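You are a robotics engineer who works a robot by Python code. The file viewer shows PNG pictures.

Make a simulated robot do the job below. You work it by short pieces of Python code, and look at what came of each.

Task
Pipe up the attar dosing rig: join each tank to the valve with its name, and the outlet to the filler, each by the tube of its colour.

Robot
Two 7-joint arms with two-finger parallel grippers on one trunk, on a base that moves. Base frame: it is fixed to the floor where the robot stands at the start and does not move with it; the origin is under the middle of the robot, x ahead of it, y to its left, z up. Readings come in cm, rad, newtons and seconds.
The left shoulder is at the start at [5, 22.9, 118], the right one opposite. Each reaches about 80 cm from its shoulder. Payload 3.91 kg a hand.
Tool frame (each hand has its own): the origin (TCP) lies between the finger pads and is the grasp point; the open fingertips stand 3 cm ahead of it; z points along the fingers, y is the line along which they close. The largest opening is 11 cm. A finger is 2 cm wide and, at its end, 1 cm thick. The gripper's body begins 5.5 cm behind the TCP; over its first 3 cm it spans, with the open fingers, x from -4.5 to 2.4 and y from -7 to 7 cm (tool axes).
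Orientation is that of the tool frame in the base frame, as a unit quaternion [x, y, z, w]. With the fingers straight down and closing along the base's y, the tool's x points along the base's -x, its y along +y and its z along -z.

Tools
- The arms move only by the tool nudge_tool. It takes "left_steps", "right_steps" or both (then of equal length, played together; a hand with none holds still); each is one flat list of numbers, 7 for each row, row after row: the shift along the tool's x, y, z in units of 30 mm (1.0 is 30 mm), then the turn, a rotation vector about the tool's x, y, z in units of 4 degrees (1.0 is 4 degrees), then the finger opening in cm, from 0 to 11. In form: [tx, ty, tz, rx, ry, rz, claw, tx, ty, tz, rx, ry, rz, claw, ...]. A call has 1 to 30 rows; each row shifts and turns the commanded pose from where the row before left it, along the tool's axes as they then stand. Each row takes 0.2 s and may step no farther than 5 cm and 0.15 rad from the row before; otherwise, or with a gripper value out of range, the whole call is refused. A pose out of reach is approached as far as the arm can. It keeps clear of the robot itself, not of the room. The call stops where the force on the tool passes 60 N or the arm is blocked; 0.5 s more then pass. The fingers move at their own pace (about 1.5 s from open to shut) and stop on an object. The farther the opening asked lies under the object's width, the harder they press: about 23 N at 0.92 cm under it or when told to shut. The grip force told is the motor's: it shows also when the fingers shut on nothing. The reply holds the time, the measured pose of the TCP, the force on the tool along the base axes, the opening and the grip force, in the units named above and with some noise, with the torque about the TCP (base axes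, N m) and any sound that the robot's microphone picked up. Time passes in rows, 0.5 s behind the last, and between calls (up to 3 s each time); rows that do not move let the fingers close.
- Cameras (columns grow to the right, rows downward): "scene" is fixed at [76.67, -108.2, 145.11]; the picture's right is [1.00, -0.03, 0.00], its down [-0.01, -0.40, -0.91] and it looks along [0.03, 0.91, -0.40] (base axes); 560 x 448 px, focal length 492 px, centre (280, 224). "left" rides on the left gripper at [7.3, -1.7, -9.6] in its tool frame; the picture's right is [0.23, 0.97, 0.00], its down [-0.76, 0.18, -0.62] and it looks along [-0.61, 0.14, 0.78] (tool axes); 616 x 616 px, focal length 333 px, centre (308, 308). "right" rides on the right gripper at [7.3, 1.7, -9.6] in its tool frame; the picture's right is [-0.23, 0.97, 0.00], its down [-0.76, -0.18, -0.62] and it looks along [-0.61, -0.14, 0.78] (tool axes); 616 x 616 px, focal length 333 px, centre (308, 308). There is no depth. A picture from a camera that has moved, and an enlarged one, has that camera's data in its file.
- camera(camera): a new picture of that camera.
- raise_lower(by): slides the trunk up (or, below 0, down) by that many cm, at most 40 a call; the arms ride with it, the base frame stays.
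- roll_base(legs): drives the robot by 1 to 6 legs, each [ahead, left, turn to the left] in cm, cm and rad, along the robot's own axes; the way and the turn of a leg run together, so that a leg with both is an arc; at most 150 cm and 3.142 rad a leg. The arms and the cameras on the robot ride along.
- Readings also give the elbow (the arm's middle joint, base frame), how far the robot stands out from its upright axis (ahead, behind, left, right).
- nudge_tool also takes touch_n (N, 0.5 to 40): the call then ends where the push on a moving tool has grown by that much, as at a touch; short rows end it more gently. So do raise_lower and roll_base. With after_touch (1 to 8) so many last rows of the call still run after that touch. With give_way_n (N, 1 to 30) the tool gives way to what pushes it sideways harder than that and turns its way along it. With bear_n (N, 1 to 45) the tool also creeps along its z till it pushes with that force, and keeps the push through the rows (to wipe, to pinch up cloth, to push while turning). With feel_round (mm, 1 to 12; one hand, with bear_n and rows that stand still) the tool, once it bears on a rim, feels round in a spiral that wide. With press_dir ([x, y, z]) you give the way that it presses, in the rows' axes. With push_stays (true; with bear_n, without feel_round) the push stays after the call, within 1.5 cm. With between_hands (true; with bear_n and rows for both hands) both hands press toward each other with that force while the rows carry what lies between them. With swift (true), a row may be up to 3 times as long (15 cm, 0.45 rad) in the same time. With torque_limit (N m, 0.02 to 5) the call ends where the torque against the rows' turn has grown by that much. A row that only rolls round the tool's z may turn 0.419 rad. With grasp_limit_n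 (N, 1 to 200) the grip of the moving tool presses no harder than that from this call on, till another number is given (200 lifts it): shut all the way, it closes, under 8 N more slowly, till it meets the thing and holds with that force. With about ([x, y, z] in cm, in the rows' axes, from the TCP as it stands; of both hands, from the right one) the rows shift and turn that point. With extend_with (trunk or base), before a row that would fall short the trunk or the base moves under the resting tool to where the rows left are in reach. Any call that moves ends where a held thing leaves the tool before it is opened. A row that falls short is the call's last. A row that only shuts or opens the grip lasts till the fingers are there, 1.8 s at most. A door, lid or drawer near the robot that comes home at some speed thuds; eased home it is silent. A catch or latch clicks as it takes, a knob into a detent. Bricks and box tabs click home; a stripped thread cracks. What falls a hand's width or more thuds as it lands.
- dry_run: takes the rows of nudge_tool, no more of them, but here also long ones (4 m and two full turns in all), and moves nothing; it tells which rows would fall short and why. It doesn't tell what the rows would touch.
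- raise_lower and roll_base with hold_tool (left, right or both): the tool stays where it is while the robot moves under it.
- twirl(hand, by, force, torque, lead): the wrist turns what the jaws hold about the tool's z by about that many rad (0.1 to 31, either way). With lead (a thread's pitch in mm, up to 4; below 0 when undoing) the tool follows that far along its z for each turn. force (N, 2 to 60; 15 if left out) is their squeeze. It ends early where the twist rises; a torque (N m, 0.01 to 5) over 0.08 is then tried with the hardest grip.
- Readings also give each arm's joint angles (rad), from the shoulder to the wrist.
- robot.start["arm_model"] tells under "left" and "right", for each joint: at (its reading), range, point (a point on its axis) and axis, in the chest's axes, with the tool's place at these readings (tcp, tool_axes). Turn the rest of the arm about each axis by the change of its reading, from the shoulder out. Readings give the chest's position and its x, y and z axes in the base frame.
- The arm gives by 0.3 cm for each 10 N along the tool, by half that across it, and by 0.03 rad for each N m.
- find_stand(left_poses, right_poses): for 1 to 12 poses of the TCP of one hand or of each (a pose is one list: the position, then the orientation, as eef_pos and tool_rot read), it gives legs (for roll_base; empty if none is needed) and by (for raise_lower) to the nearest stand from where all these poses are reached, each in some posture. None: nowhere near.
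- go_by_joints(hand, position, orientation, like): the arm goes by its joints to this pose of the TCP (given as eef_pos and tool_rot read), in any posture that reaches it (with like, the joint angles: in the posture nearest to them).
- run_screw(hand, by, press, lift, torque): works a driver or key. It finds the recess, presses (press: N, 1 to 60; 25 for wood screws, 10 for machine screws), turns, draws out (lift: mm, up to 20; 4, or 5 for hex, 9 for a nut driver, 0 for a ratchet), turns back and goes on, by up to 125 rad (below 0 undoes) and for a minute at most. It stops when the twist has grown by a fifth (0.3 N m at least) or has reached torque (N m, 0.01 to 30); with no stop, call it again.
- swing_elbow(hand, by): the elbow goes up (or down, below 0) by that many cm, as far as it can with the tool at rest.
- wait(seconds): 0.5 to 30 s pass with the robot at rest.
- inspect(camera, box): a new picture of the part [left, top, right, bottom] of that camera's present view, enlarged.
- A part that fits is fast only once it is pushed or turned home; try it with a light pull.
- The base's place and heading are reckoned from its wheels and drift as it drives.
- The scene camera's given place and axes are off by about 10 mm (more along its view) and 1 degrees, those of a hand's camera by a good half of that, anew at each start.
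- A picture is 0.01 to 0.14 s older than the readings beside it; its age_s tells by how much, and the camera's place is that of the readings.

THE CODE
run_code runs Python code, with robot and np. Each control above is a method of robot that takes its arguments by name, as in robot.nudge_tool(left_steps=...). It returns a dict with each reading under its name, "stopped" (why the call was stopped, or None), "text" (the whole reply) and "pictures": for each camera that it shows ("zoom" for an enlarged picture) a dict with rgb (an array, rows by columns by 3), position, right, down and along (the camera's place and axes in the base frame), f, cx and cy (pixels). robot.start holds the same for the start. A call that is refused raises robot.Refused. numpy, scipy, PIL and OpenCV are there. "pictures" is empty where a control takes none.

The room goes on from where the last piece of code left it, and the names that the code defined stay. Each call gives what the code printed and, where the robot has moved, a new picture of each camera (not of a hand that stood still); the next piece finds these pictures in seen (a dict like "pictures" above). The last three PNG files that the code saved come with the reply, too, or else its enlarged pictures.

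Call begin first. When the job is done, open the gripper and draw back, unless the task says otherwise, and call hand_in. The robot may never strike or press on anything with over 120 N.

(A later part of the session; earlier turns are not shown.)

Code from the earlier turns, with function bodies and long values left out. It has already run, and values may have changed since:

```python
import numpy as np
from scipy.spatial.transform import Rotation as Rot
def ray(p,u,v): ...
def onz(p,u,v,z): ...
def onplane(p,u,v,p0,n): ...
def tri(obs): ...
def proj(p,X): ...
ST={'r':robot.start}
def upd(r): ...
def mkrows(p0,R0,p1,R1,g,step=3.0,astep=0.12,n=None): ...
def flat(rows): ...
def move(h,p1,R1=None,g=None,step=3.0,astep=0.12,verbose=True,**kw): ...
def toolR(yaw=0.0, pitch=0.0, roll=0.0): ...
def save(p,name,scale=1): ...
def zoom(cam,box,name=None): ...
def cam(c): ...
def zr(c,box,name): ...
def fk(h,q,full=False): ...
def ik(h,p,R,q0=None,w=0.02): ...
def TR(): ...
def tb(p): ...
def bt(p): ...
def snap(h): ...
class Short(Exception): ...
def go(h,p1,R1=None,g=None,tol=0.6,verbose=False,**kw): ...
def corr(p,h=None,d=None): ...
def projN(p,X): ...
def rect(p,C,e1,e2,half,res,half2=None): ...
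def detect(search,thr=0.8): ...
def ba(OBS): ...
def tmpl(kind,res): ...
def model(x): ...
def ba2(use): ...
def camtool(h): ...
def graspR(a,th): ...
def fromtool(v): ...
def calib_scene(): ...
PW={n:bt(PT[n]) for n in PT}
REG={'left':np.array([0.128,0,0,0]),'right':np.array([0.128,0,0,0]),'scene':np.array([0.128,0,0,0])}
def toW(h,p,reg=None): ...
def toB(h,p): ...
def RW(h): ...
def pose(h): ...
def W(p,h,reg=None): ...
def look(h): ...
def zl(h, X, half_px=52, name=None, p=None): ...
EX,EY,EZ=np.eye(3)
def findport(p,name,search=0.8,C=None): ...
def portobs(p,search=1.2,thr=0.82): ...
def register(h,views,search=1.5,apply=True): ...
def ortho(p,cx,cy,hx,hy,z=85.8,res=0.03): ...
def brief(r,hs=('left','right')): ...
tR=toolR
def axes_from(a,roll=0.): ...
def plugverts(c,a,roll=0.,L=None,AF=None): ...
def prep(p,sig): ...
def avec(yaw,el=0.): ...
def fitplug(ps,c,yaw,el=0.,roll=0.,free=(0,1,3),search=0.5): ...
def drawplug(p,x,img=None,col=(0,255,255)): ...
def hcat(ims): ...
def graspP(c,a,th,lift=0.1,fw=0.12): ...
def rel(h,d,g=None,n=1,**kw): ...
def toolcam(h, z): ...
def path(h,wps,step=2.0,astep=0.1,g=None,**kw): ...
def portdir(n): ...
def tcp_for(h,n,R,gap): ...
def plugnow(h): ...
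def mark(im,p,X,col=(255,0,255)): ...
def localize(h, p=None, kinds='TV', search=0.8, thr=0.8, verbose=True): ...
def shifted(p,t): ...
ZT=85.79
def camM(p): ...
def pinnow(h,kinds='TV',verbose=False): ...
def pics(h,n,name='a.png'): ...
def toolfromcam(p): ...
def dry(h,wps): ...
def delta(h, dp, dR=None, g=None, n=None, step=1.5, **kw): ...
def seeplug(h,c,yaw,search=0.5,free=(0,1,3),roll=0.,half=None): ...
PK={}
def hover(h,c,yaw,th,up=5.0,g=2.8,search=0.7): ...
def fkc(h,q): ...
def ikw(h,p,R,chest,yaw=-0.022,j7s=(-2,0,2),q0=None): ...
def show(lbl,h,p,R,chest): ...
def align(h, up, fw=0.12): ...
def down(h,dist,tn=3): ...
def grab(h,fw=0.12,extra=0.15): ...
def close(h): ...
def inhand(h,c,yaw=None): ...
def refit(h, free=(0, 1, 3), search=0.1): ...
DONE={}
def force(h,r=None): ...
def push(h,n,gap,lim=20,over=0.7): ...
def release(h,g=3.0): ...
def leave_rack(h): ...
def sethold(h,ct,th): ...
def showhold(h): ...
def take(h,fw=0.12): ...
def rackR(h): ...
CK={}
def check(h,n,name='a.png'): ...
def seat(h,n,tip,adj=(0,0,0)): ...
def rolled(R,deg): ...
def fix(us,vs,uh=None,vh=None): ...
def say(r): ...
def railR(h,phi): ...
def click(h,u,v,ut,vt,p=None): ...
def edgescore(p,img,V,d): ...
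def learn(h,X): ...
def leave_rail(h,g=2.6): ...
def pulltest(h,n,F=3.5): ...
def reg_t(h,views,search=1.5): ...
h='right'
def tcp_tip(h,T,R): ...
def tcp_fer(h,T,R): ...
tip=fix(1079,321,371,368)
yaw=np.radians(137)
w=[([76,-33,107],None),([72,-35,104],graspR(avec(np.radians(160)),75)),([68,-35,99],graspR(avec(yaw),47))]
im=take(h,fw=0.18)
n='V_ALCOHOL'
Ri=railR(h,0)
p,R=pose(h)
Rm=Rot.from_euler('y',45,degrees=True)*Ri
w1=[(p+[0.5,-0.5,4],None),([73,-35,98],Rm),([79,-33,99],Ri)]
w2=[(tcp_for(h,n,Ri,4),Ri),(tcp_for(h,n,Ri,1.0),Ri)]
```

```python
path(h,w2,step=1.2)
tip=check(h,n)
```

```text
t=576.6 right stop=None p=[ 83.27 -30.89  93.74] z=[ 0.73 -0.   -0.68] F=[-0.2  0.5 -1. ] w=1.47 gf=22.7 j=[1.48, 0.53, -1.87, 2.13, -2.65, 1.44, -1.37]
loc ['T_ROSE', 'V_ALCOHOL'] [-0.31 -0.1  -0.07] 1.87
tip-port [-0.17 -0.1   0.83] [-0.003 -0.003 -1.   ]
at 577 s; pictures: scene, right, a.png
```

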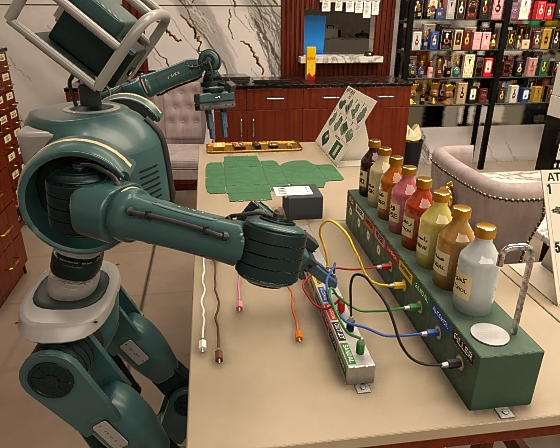

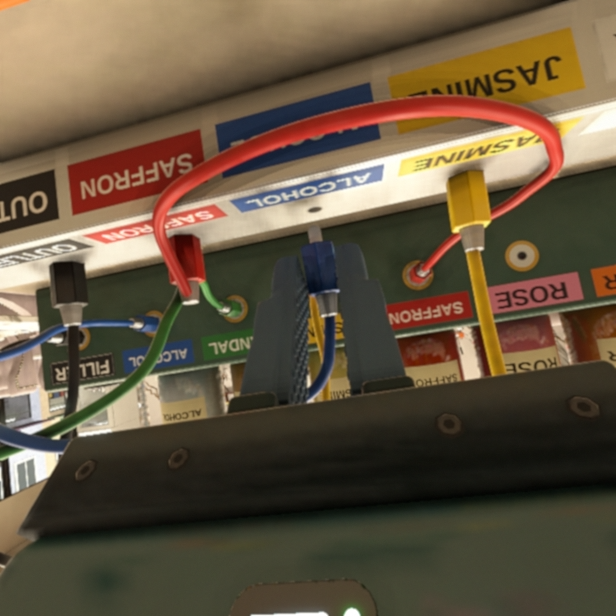

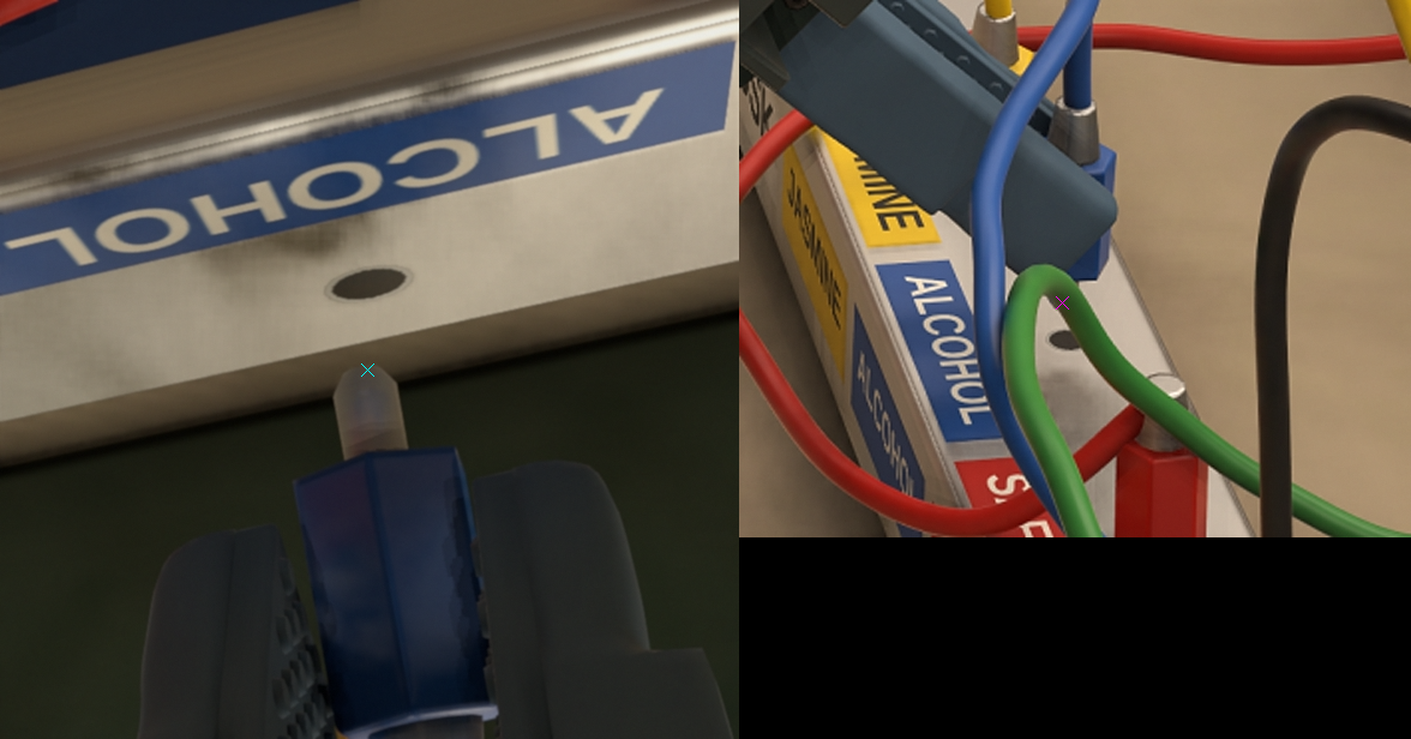

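```python
def fixfer(us,vs,uh=None,vh=None):
    # tip from hand ray + ferrule top in the scene zoom (plug upright)
    zh,zs=CK['zh'],CK['zs'];uv=projN(zh,CK['tip']) if uh is None else np.array([uh,vh])/1.2
    zs2=dict(zs);zs2['position']=zs['position']-np.array([0,0,4.08])
    X,res=tri([(zh,*uv),(zs2,us/1.2-616,vs/1.2)]);print('fixed',(X-CK['tip']).round(2),res,'tip-port',(X-PW[CK['n']]).round(2));return X
tip=fixfer(1077,107,364,366)
if seat(h,n,tip):
    release(h,2.4);p,R=pose(h)
    path(h,[(p+[-3,0,2],None),(p+[-6,3,13],None)],step=1.2)
    save(zoom('scene',[240,200,460,376]),'b.png',1.3)
```

```text
fixed [ 0.05 -0.04 -0.07] [0.01 0.01] tip-port [-0.13 -0.13  0.76]
travel 1.38 (seat at 1.37) F=[-1.1 -1.8 11.3]
  >> heard: snap
pull 4.3 N, moved -0.02
V_ALCOHOL seated
t=589.5 right stop=None p=[ 77.43 -27.67 105.  ] z=[ 0.73 -0.   -0.69] F=[-0.1 -0.1 -0.1] w=2.39 gf=0.1 j=[1.65, 0.43, -1.63, 2.32, -2.32, 1.74, -1.33]
at 589 s; pictures: scene, right, a.png, b.png
```

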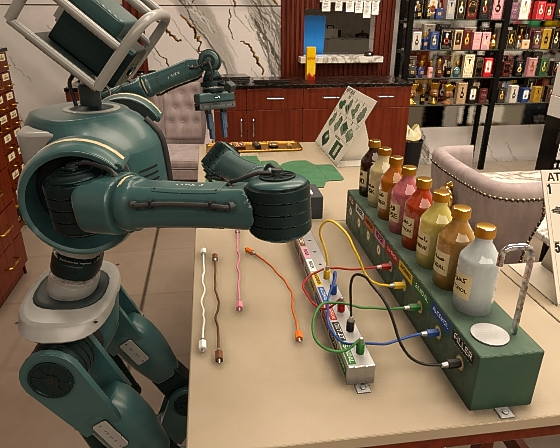

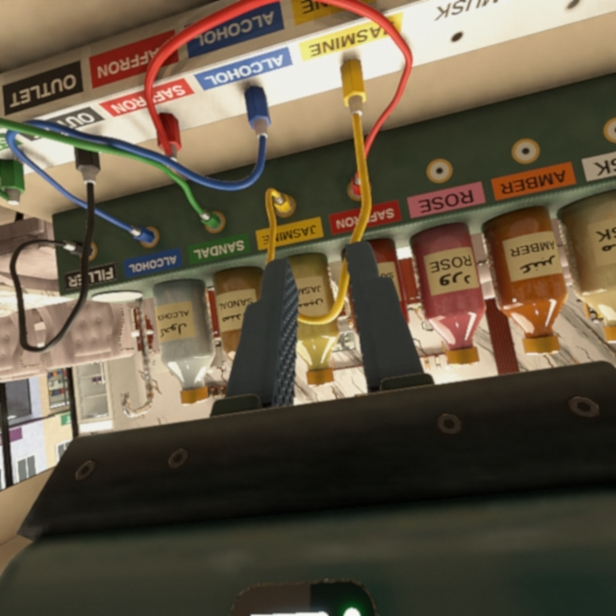

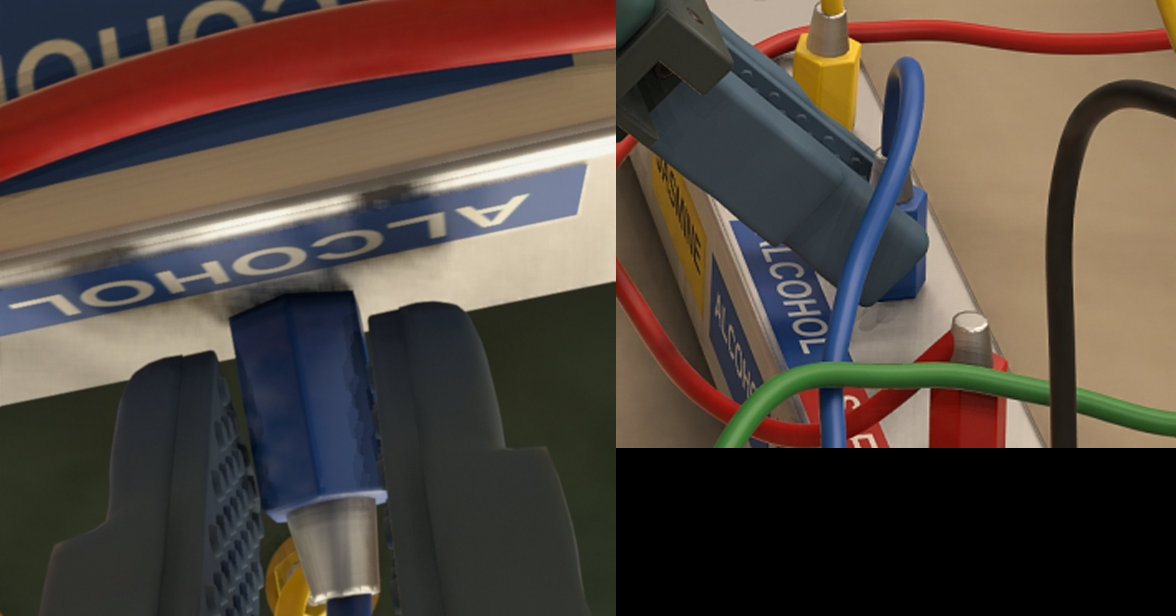

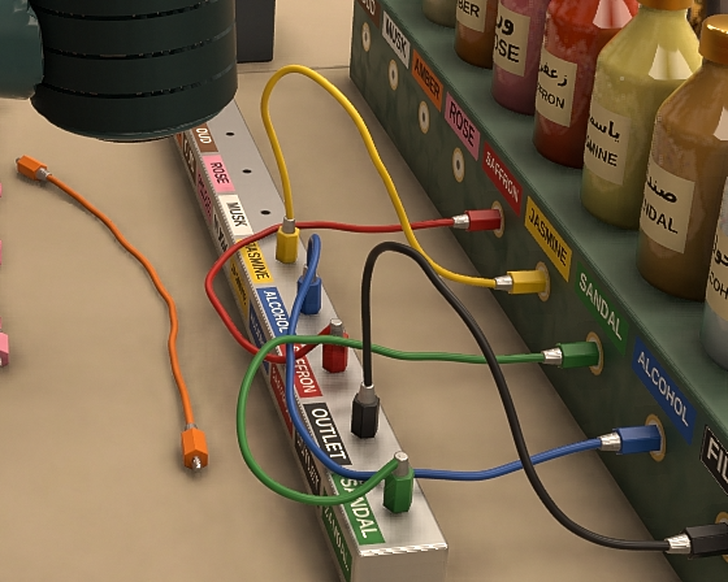

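```python
path('right',[([74,-36,112],tR(0,25,0)),([68,-55,112],tR(0,12,40)),([62,-72,110],tR(0,5,80))],g=2.8)
h='left'
path(h,[([68,4,110],graspR(-EY,65)),([66,-20,101],graspR(-EY,50))],g=2.8)
v=look(h)
im=hover(h,[65.9,-28.0,ZT],-np.pi/2,50,g=2.8,up=3.0);save(hcat([v['rgb'],im]),'a.png')
```

```text
t=595.2 right stop=None p=[ 61.99 -72.11 109.89] z=[ 0.08  0.   -1.  ] F=[ 0.1 -0.8  0.4] w=2.76 gf=0.0 j=[1.62, 1.91, -1.21, 2.06, -1.4, 1.85, -1.58]
t=600.9 left stop=None p=[ 65.97 -19.9  101.14] z=[ 0.   -0.64 -0.77] F=[-0.  -0.8 -0.3] w=2.77 gf=0.0 j=[1.22, 0.83, -1.29, 2.44, -1.72, 1.06, 0.02]
t=602.7 left stop=None p=[ 65.73 -26.37  91.01] z=[-0.   -0.64 -0.76] F=[0.5 0.6 0.4] w=2.77 gf=0.1 j=[1.03, 0.6, -1.5, 2.26, -2.12, 0.97, 0.09]
plug [ 65.879 -27.571  85.79   -1.623] 5.86
at 603 s; pictures: scene, right, left, a.png
```

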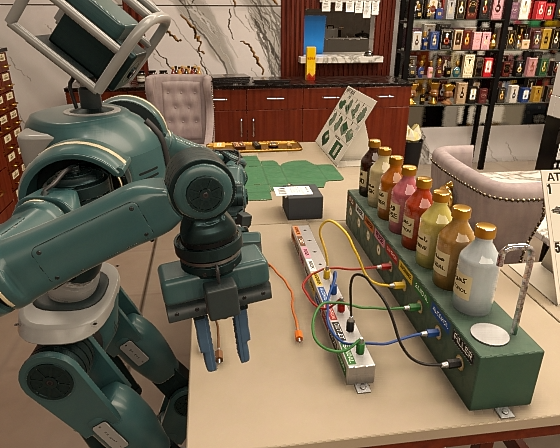

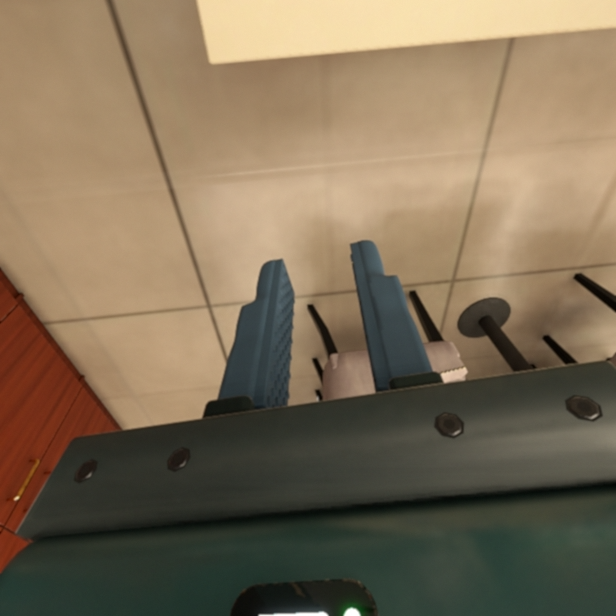

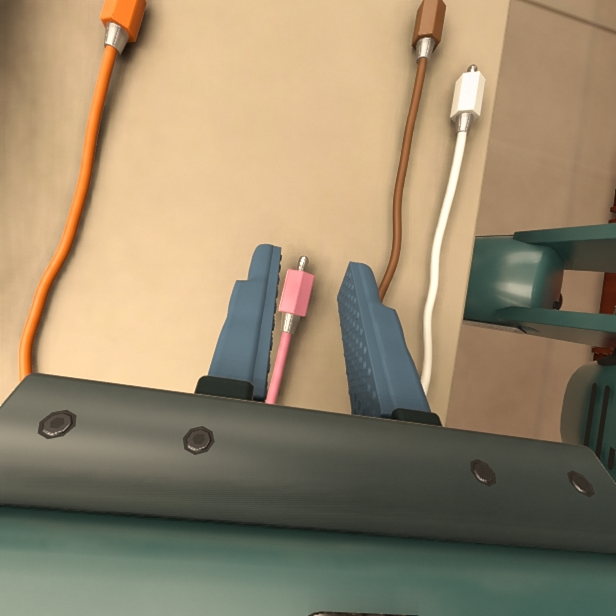

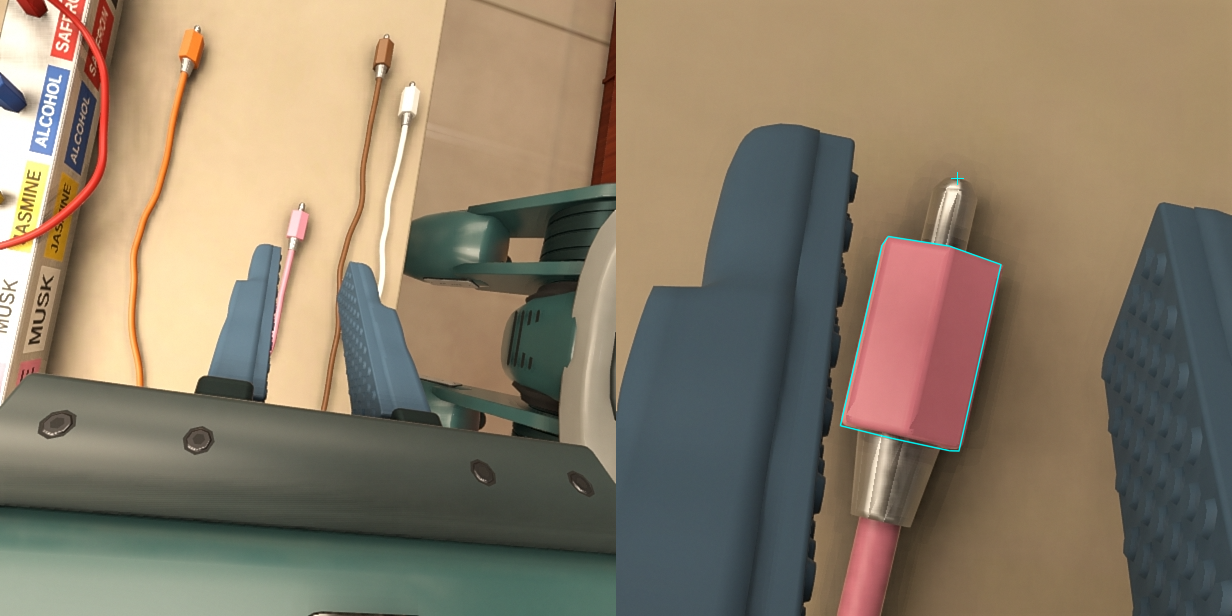

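```python
im=take(h);save(im,'b.png')
assert 1.2<ST['r'][h+'_gripper_width']<1.7
p,R=pose(h)
w=[(p+[0,0,2],None),(p+[1,-12,2],None),(p+[2.5,-24,2],graspR(avec(-1.45),50))]
dry(h,w);path(h,w,step=2)
r=down(h,1.9);release(h,2.8);delta(h,[0,1,6],n=4)
path(h,[([62,-38,97],graspR(-EY,50))])
im=hover(h,[61.1,-44.3,ZT],-np.pi/2,50,g=2.8,up=3.0);save(im,'a.png')
```

```text
t=604.9 left stop=None p=[ 66.09 -25.78  88.12] z=[-0.03 -0.64 -0.77] F=[-1.1  0.4 -1.4] w=2.77 gf=0.1 j=[1.0, 0.62, -1.54, 2.19, -2.09, 0.9, -0.06]
open: z by size 86.22 tcp z 88.23 / 88.21 in tool [-0.17  0.02  3.03] [ 0.769 -0.011  0.639] 6.07
t=606.7 left stop=None p=[ 66.   -25.8   88.22] z=[-0.04 -0.64 -0.77] F=[-0.7 -0.7  0.1] w=1.47 gf=22.9 j=[1.0, 0.62, -1.54, 2.19, -2.09, 0.9, -0.05]
every row is in reach
t=610.2 left stop=None p=[ 68.64 -49.86  90.05] z=[ 0.08 -0.63 -0.77] F=[-0.1 -1.  -0.3] w=1.47 gf=23.4 j=[1.03, -0.19, -1.51, 1.51, -2.29, 1.02, 0.27]
t=615.9 left stop=None p=[ 61.93 -37.86  97.09] z=[-0.   -0.65 -0.76] F=[ 0.7 -0.1 -0.4] w=2.78 gf=0.0 j=[1.09, 0.13, -1.43, 2.13, -2.2, 1.22, 0.37]
t=617.2 left stop=None p=[ 61.19 -42.55  91.05] z=[-0.01 -0.65 -0.76] F=[-0.7 -0.5 -0.4] w=2.78 gf=0.1 j=[0.99, 0.01, -1.55, 1.93, -2.33, 1.11, 0.33]
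plug [ 61.49  -43.997  85.79   -1.514] 3.59
at 617 s; pictures: scene, left, b.png, a.png
```

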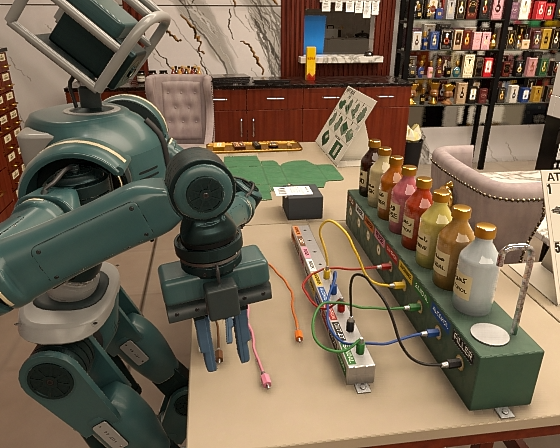

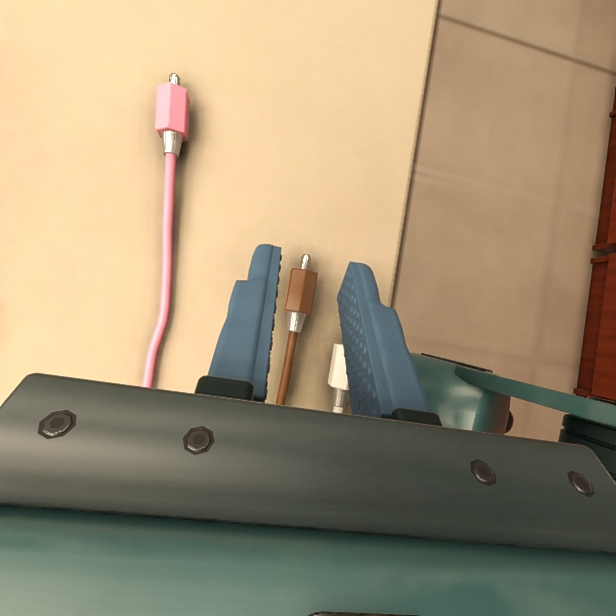

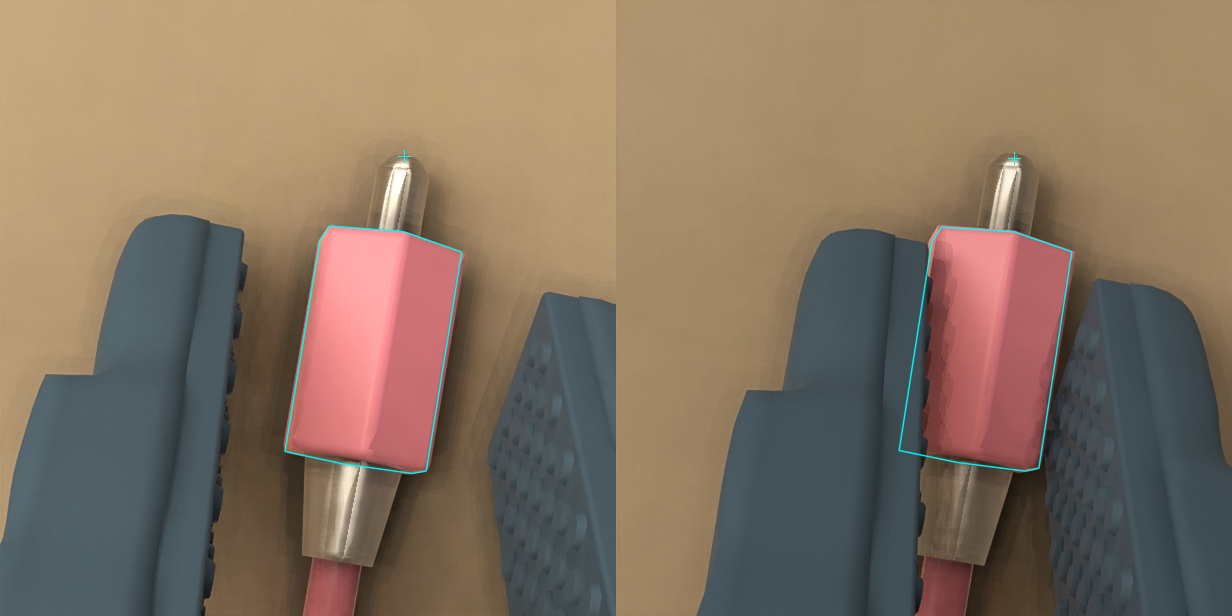

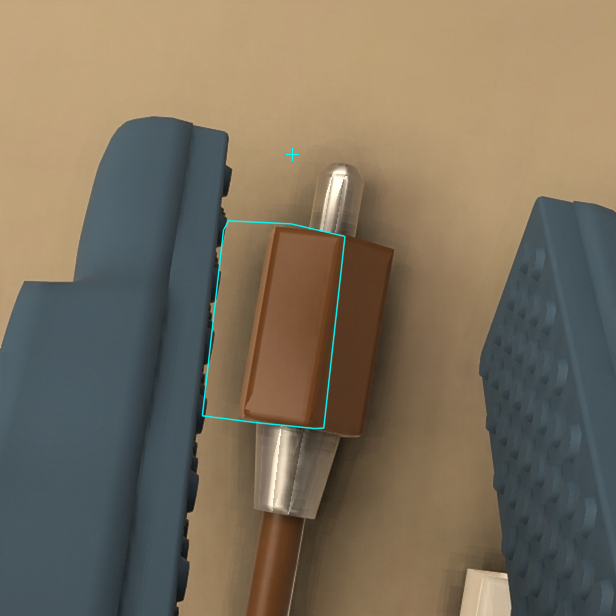

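```python
def reclick(h,u,v,ut,vt,free=(0,1,3)):
    z=PK[h]['z'];c,yaw=click(h,u,v,ut,vt,p=z);x,s=fitplug([z],c,yaw,search=0.12,free=free);PK[h]['x']=x;print(x.round(3),s);return drawplug(z,x)
im0=reclick(h,318,328,344,163)
def take(h,fw=0.12):
    grab(h,fw=fw)
    k=PK[h];z=W(zoom(h,[250,195,390,335] if h=='right' else [226,195,366,335]),h);tp,tR_=toolfromcam(z)
    x1,s1=fitplug([z],k['x'][:3],k['x'][3],roll=k['x'][5],search=0.3)
    ct=tR_.inv().apply(x1[:3]-tp)
    print('open: tcp z %.2f / %.2f'%(tp[2],pose(h)[0][2]),'in tool',ct.round(2),tR_.inv().apply(avec(x1[3])).round(3),round(s1,2))
    im1=drawplug(z,x1)
    r=delta(h,[0,0,0],g=0.0,n=1);r=upd(robot.wait(seconds=0.5));brief(r,[h]);say(r)
    sethold(h,ct,k['th'])
    return hcat([im1,showhold(h)])
im=take(h);save(hcat([im0,im]),'b.png')
assert 1.2<ST['r'][h+'_gripper_width']<1.7
p,R=pose(h);n='T_OUD';Ri=rackR(h)
w1=[(p+[0,0,3],None),([66,-36,104],None),([68,-24,117],None),([70,-10,128],None),([72,4,129],graspR(avec(-1.1),50)),([72,12,128],graspR(avec(-0.6),50))]
w2=[([72,12,124],None),([79,11,119],graspR(avec(-0.4),50)),([87,10,109],graspR(avec(-0.2),50)),([91,9.4,100],Ri),(tcp_for(h,n,Ri,3),Ri),(tcp_for(h,n,Ri,1.0),Ri)]
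dry(h,w1+w2+[(tcp_for(h,n,Ri,-1.7),Ri)])
```

```text
[ 60.967 -44.003  85.79   -1.576   0.      0.      2.19    1.33 ] 3.9417085115645496
t=619.3 left stop=None p=[ 61.07 -42.16  87.93] z=[-0.   -0.64 -0.77] F=[0.3 0.4 0.9] w=2.78 gf=0.0 j=[0.94, 0.03, -1.6, 1.9, -2.4, 1.06, 0.31]
open: tcp z 88.02 / 88.03 in tool [-0.12  0.03  2.8 ] [ 0.769 -0.005  0.639] 3.04
t=621.2 left stop=None p=[ 60.95 -42.15  88.04] z=[-0.   -0.64 -0.77] F=[-0.6 -0.6 -0.3] w=1.47 gf=23.0 j=[0.94, 0.03, -1.6, 1.9, -2.4, 1.06, 0.31]
every row is in reach
at 621 s; pictures: scene, left, b.png
```

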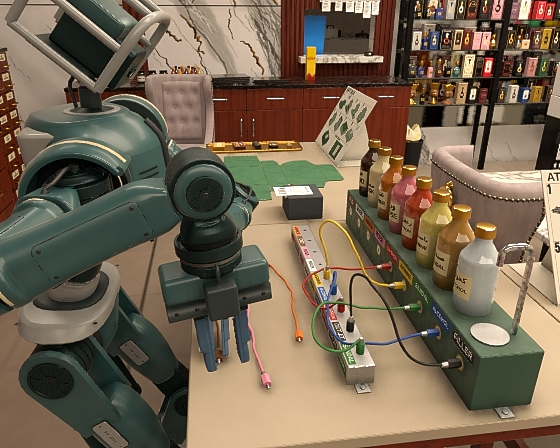

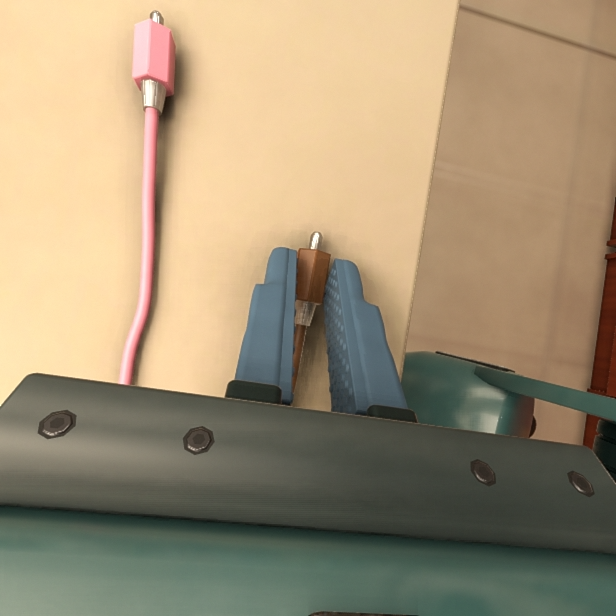

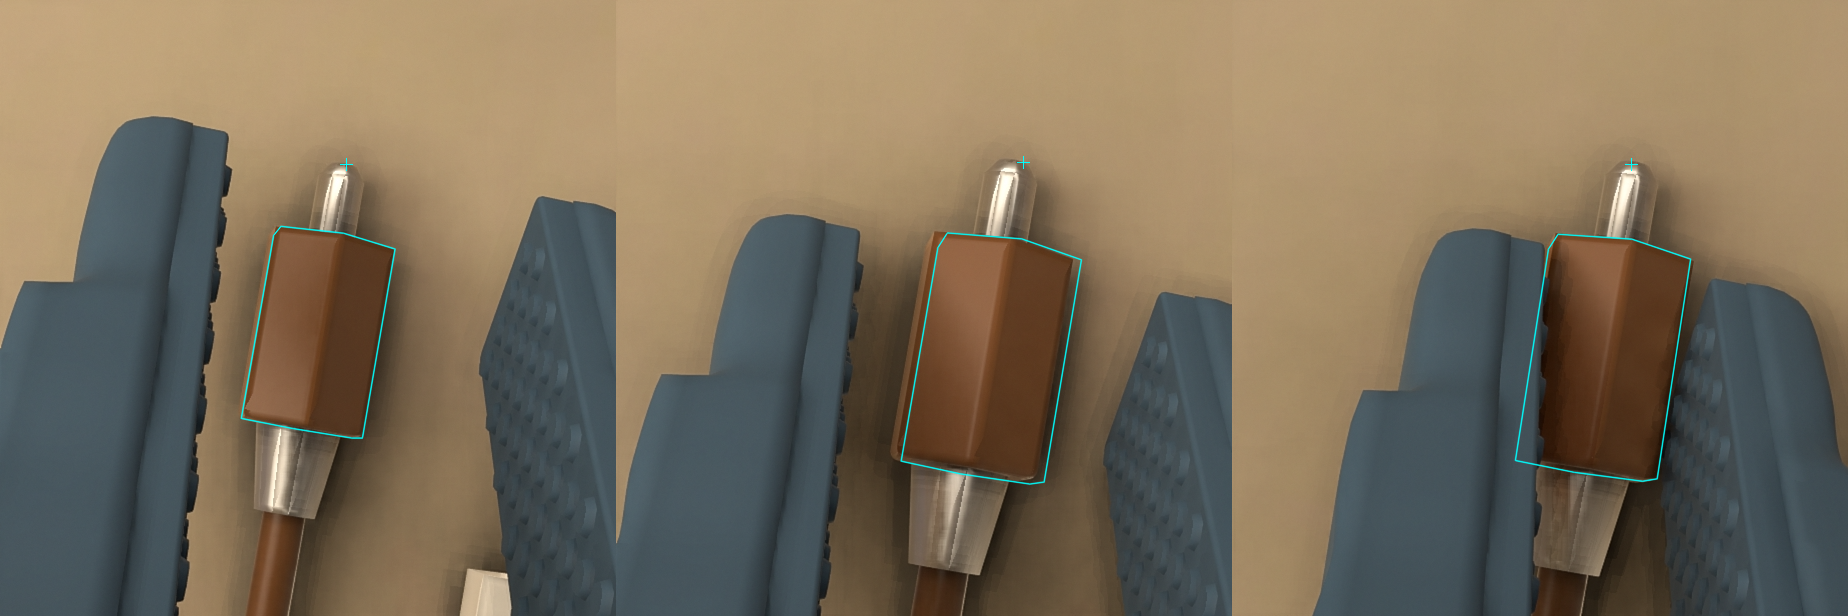

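```python
path('right',[([56,-82,104],None),([48,-84,96],None)])
path(h,w1,step=2.0);robot.wait(seconds=1.0)
save(zoom('scene',[160,80,420,340]),'a.png')
```

```text
t=624.3 right stop=None p=[ 48.04 -83.91  95.88] z=[ 0.09  0.   -1.  ] F=[-0.  -0.1  0. ] w=2.76 gf=0.1 j=[1.56, 2.35, -1.65, 1.88, -1.55, 1.42, -2.24]
t=633.5 left stop=None p=[ 71.99  11.88 127.86] z=[ 0.53 -0.36 -0.77] F=[-0.1  0.3 -0.1] w=1.47 gf=23.0 j=[1.4, 1.48, -0.44, 2.02, -1.16, 1.72, 0.14]
at 635 s; pictures: scene, right, left, a.png
```

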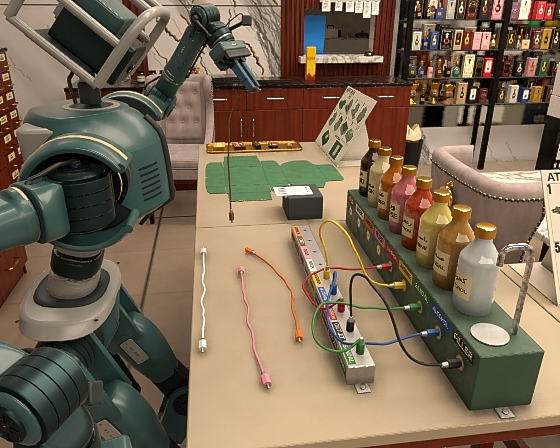

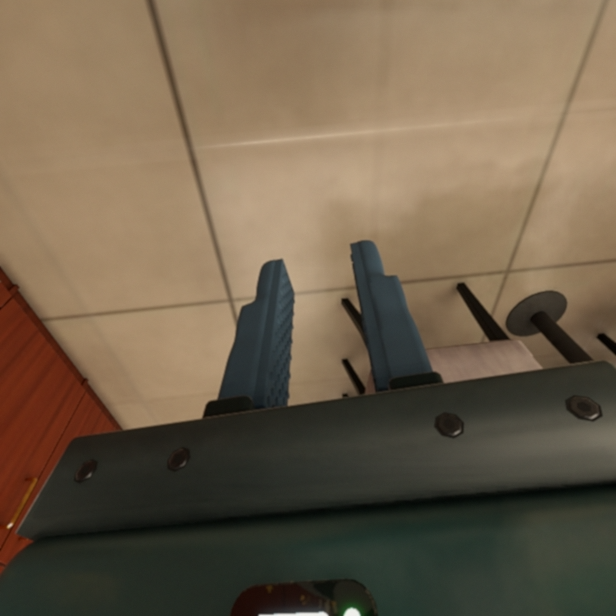

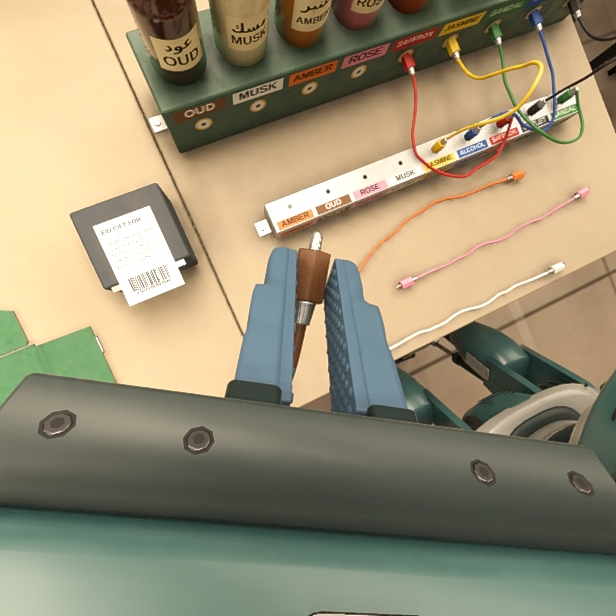

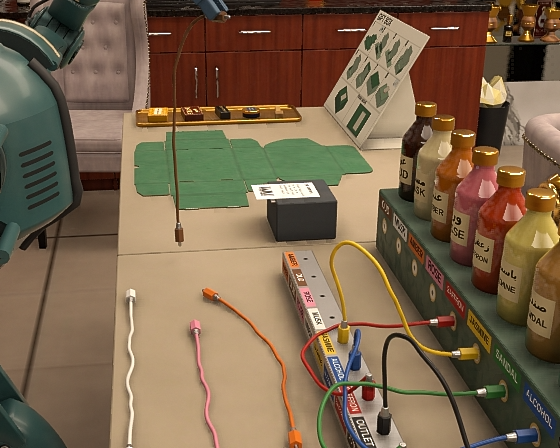

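```python
print(h, n, pose('left'), pose('right'))
print(DONE)
p=robot.camera(camera='scene')['pictures']['scene']
from PIL import Image
Image.fromarray(p['rgb']).resize((1120,896)).save('s.png')
```

```text
left T_OUD (array([ 71.99381875,  11.88421639, 127.86      ]), Rotation.from_matrix(array([[ 0.63806374, -0.55710043,  0.53152025],
                            [-0.42523289, -0.83043715, -0.35993211],
                            [ 0.6419125 ,  0.00363973, -0.76676926]]))) (array([ 48.03815699, -83.92159539,  95.9       ]), Rotation.from_matrix(array([[-0.17306244,  0.98088192,  0.08899469],
                            [ 0.98479952,  0.17369363,  0.00066148],
                            [-0.01480898,  0.0877564 , -0.99603188]])))
{'T_JASMINE': 1, 'T_SANDAL': 1, 'T_FILLER': 1, 'T_ALCOHOL': 1, 'V_OUTLET': 1, 'V_SANDAL': 1, 'V_JASMINE': 1, 'V_SAFFRON': 1, 'V_ALCOHOL': 1}
at 637 s; pictures: s.png
```

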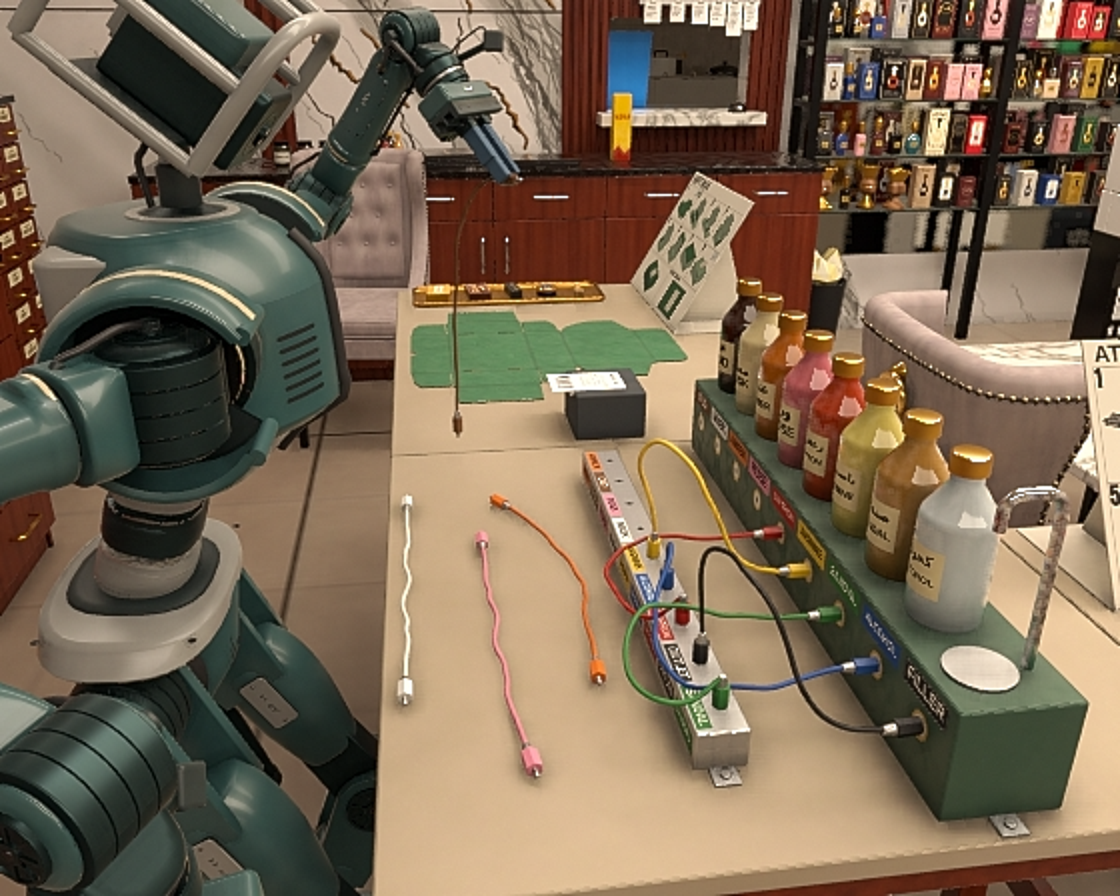

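```python
path(h,w2,step=1.6); tip=check(h,n)
```

```text
t=644.4 left stop=None p=[95.72  9.38 93.34] z=[ 0.64 -0.01 -0.77] F=[-0.2 -0.4  0. ] w=1.47 gf=23.4 j=[0.92, 1.02, -1.01, 1.72, -2.33, 1.04, 0.72]
loc ['T_OUD', 'T_MUSK'] [-0.11 -0.04  0.18] 0.22
tip-port [-1.23 -0.05  0.02] [ 1.    -0.003  0.001]
at 645 s; pictures: scene, left, a.png
```

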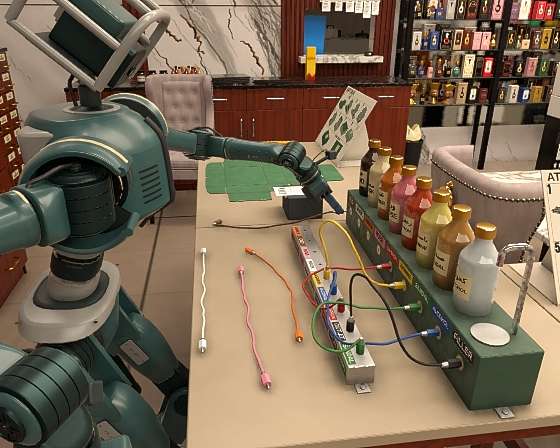

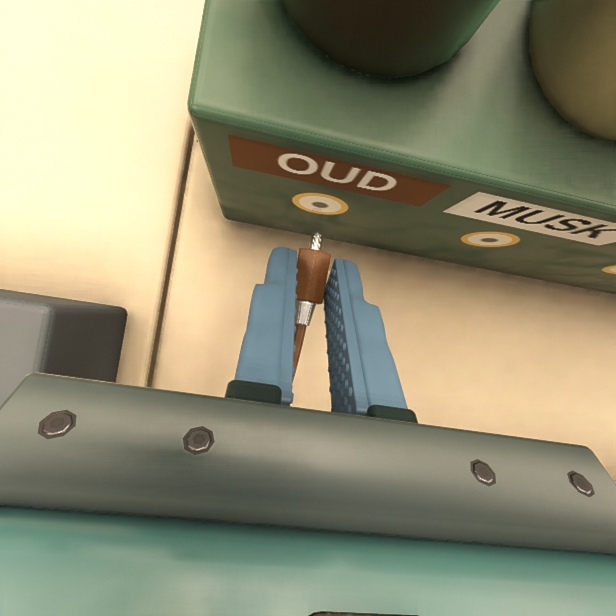

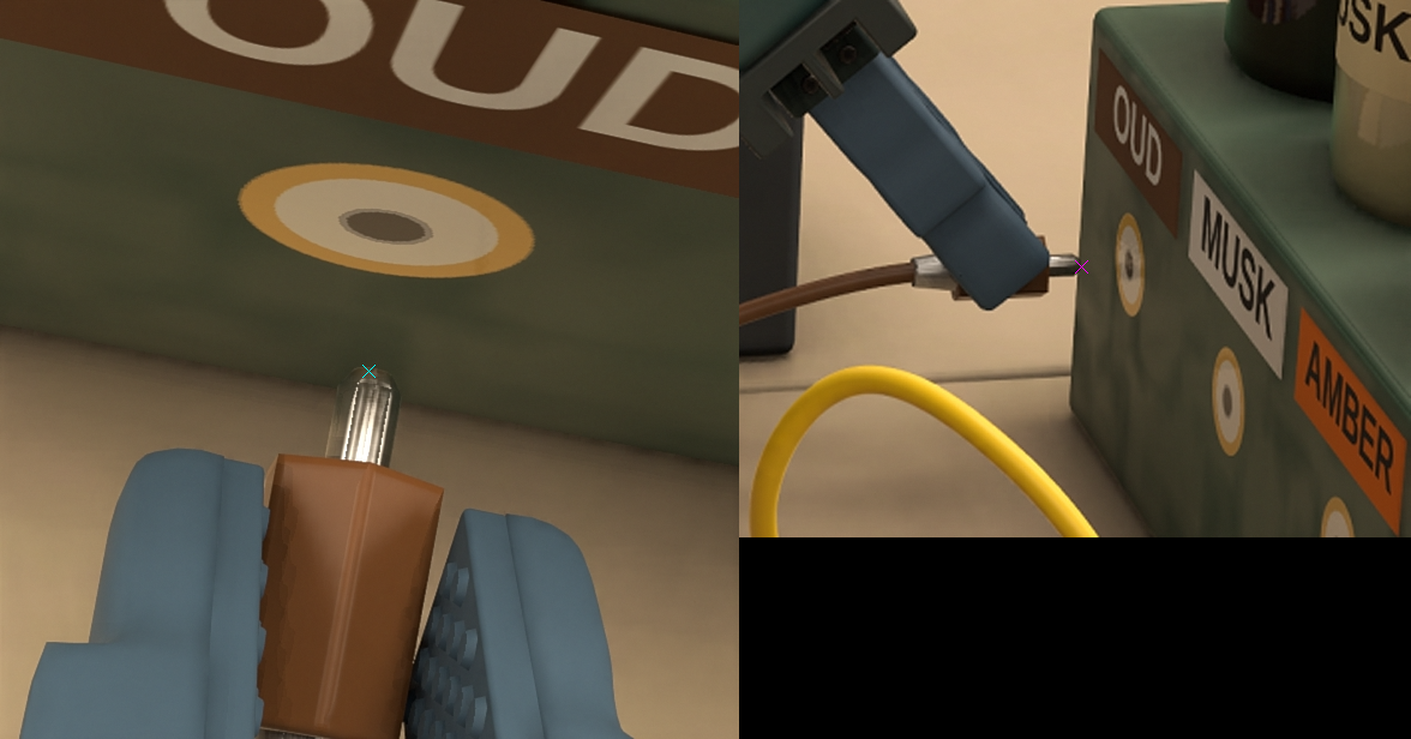

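```python
tip=fix(1081,265,368,371)
if seat(h,n,tip): leave_rack(h)
```

```text
fixed [-0.01  0.01  0.04] [0. 0.]
travel 1.45 (seat at 1.37) F=[-16.9   0.3   2.1]
  >> heard: snap
pull 4.3 N, moved 0.01
T_OUD seated
t=657.3 left stop=None p=[ 90.04   9.4  105.26] z=[ 0.64 -0.01 -0.76] F=[ 0.1  0.9 -0.6] w=3.0 gf=0.0 j=[1.07, 1.18, -0.91, 2.0, -2.13, 1.31, 0.76]
at 657 s; pictures: scene, left, a.png
```

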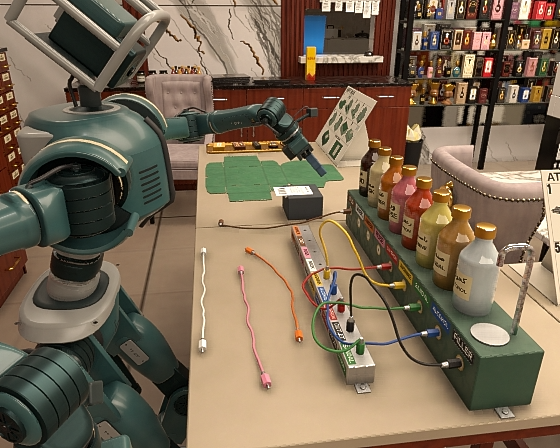

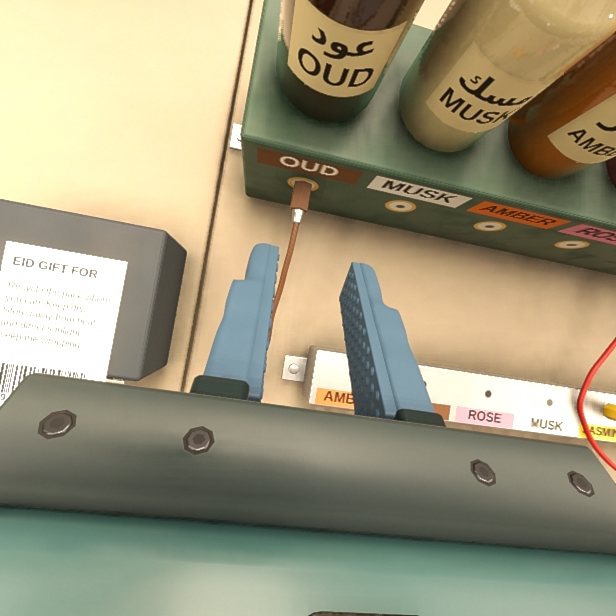

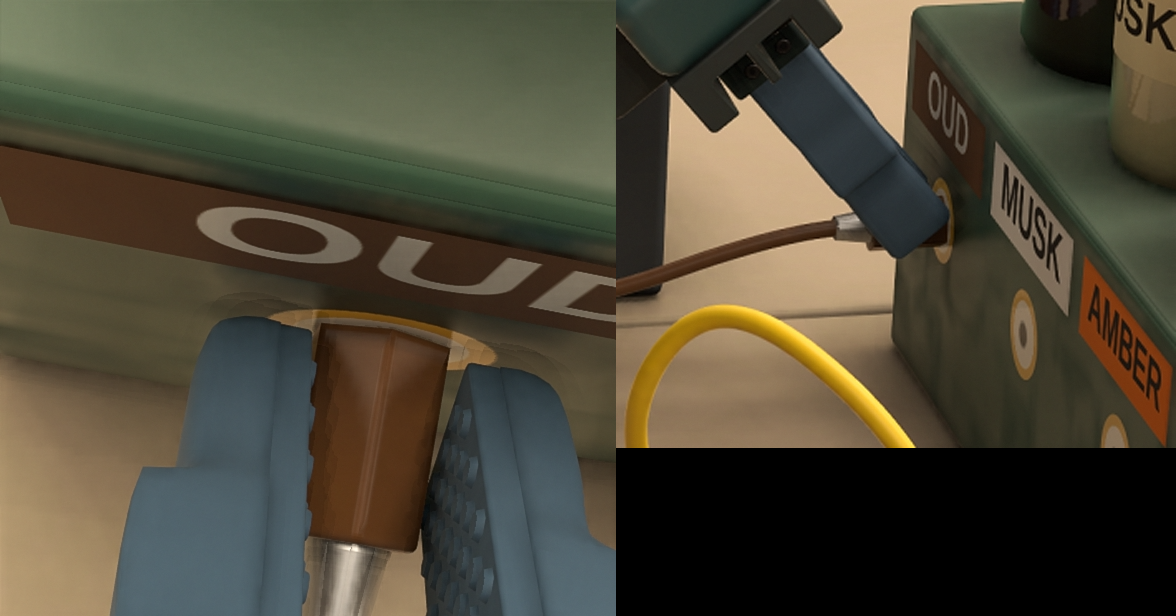

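```python
ps=look('scene')
def topmap(name='m.png'):
    za=W(zoom('scene',[180,200,400,376]),'scene')
    im=ortho(za,78,-15,25,35,res=0.06)
    save(im,name);return za
za=topmap()
z1=zl('scene',np.array([58.1,-41,85.8]),20);z2=zl('scene',np.array([62,13,85.8]),20)
save(hcat([z1['rgb'],z2['rgb']]),'b.png')
ch=[37.2,-22.3,118]
for th in (50,):
    a=avec(np.radians(-90));show('white',h,graspP([58.1,-41,85.8],a,th),graspR(a,th),ch)
    show('white hover',h,graspP([58.1,-41,85.8],a,th)+[0,0,4],graspR(a,th),ch)
    a=avec(np.radians(90));show('white+ right','right',graspP([58.2,-0.7,85.8],a,th),graspR(a,th),ch)
```

```text
white left [37.2, -22.3, 118] margin 0.39 q=[ 1.    0.1  -1.72  2.05 -2.47  1.03  0.49] elbow=[ 69.   1. 101.]
white hover left [37.2, -22.3, 118] margin 0.40 q=[ 1.14  0.07 -1.7   2.11 -2.38  1.05  0.58] elbow=[ 71.   0. 105.]
white+ right right [37.2, -22.3, 118] margin 0.38 q=[ 1.02 -0.03 -1.73  1.93 -2.43  1.    0.46] elbow=[ 68. -43. 101.]
at 657 s; pictures: m.png, b.png
```

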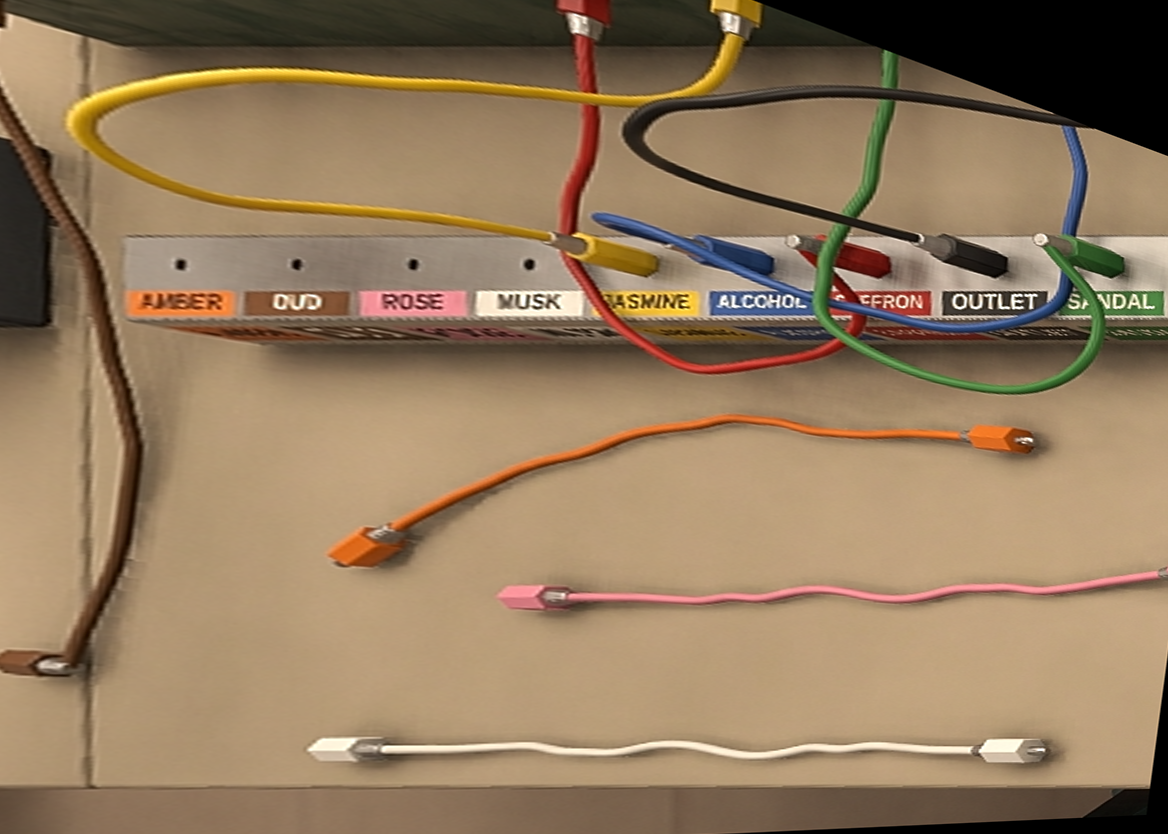

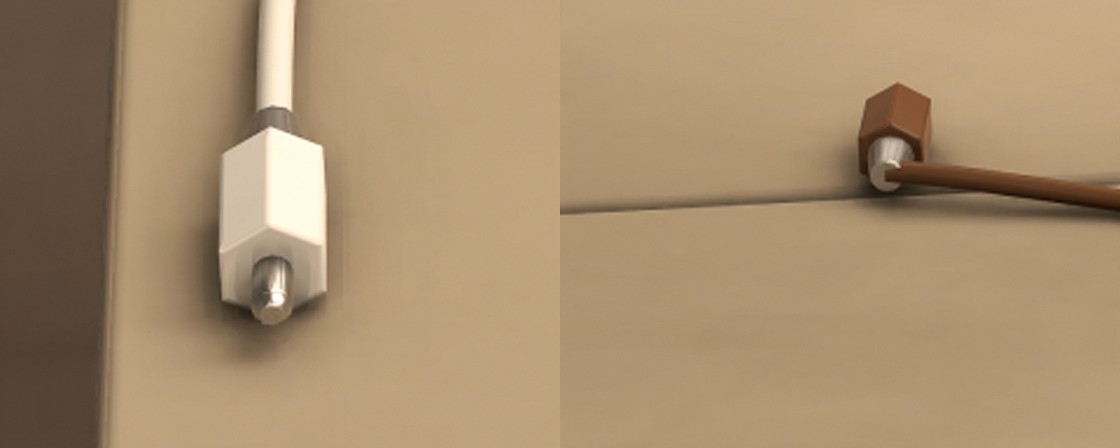

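```python
w=[([82,5,112],graspR(avec(-0.4),50)),([72,-14,108],graspR(avec(-1.0),50)),([61,-33,99],graspR(avec(-1.5),50))]
dry(h,w)
path(h,w,step=2.5,astep=0.12,g=2.8)
im=hover(h,[58.1,-41,85.8],np.radians(-90),50,up=3);save(im,'a.png')
```

```text
every row is in reach
t=662.7 left stop=None p=[ 60.84 -32.81  98.96] z=[ 0.05 -0.64 -0.77] F=[-0.3  0.1  1. ] w=2.78 gf=0.1 j=[1.06, 0.25, -1.38, 2.33, -2.22, 1.32, 0.47]
t=664.4 left stop=None p=[ 57.98 -39.2   91.08] z=[-0.   -0.64 -0.77] F=[ 0.9 -0.4  0.5] w=2.78 gf=0.1 j=[0.92, 0.08, -1.58, 2.09, -2.44, 1.18, 0.4]
plug [ 57.902 -40.48   85.79   -1.572] 6.53
at 664 s; pictures: scene, left, a.png
```

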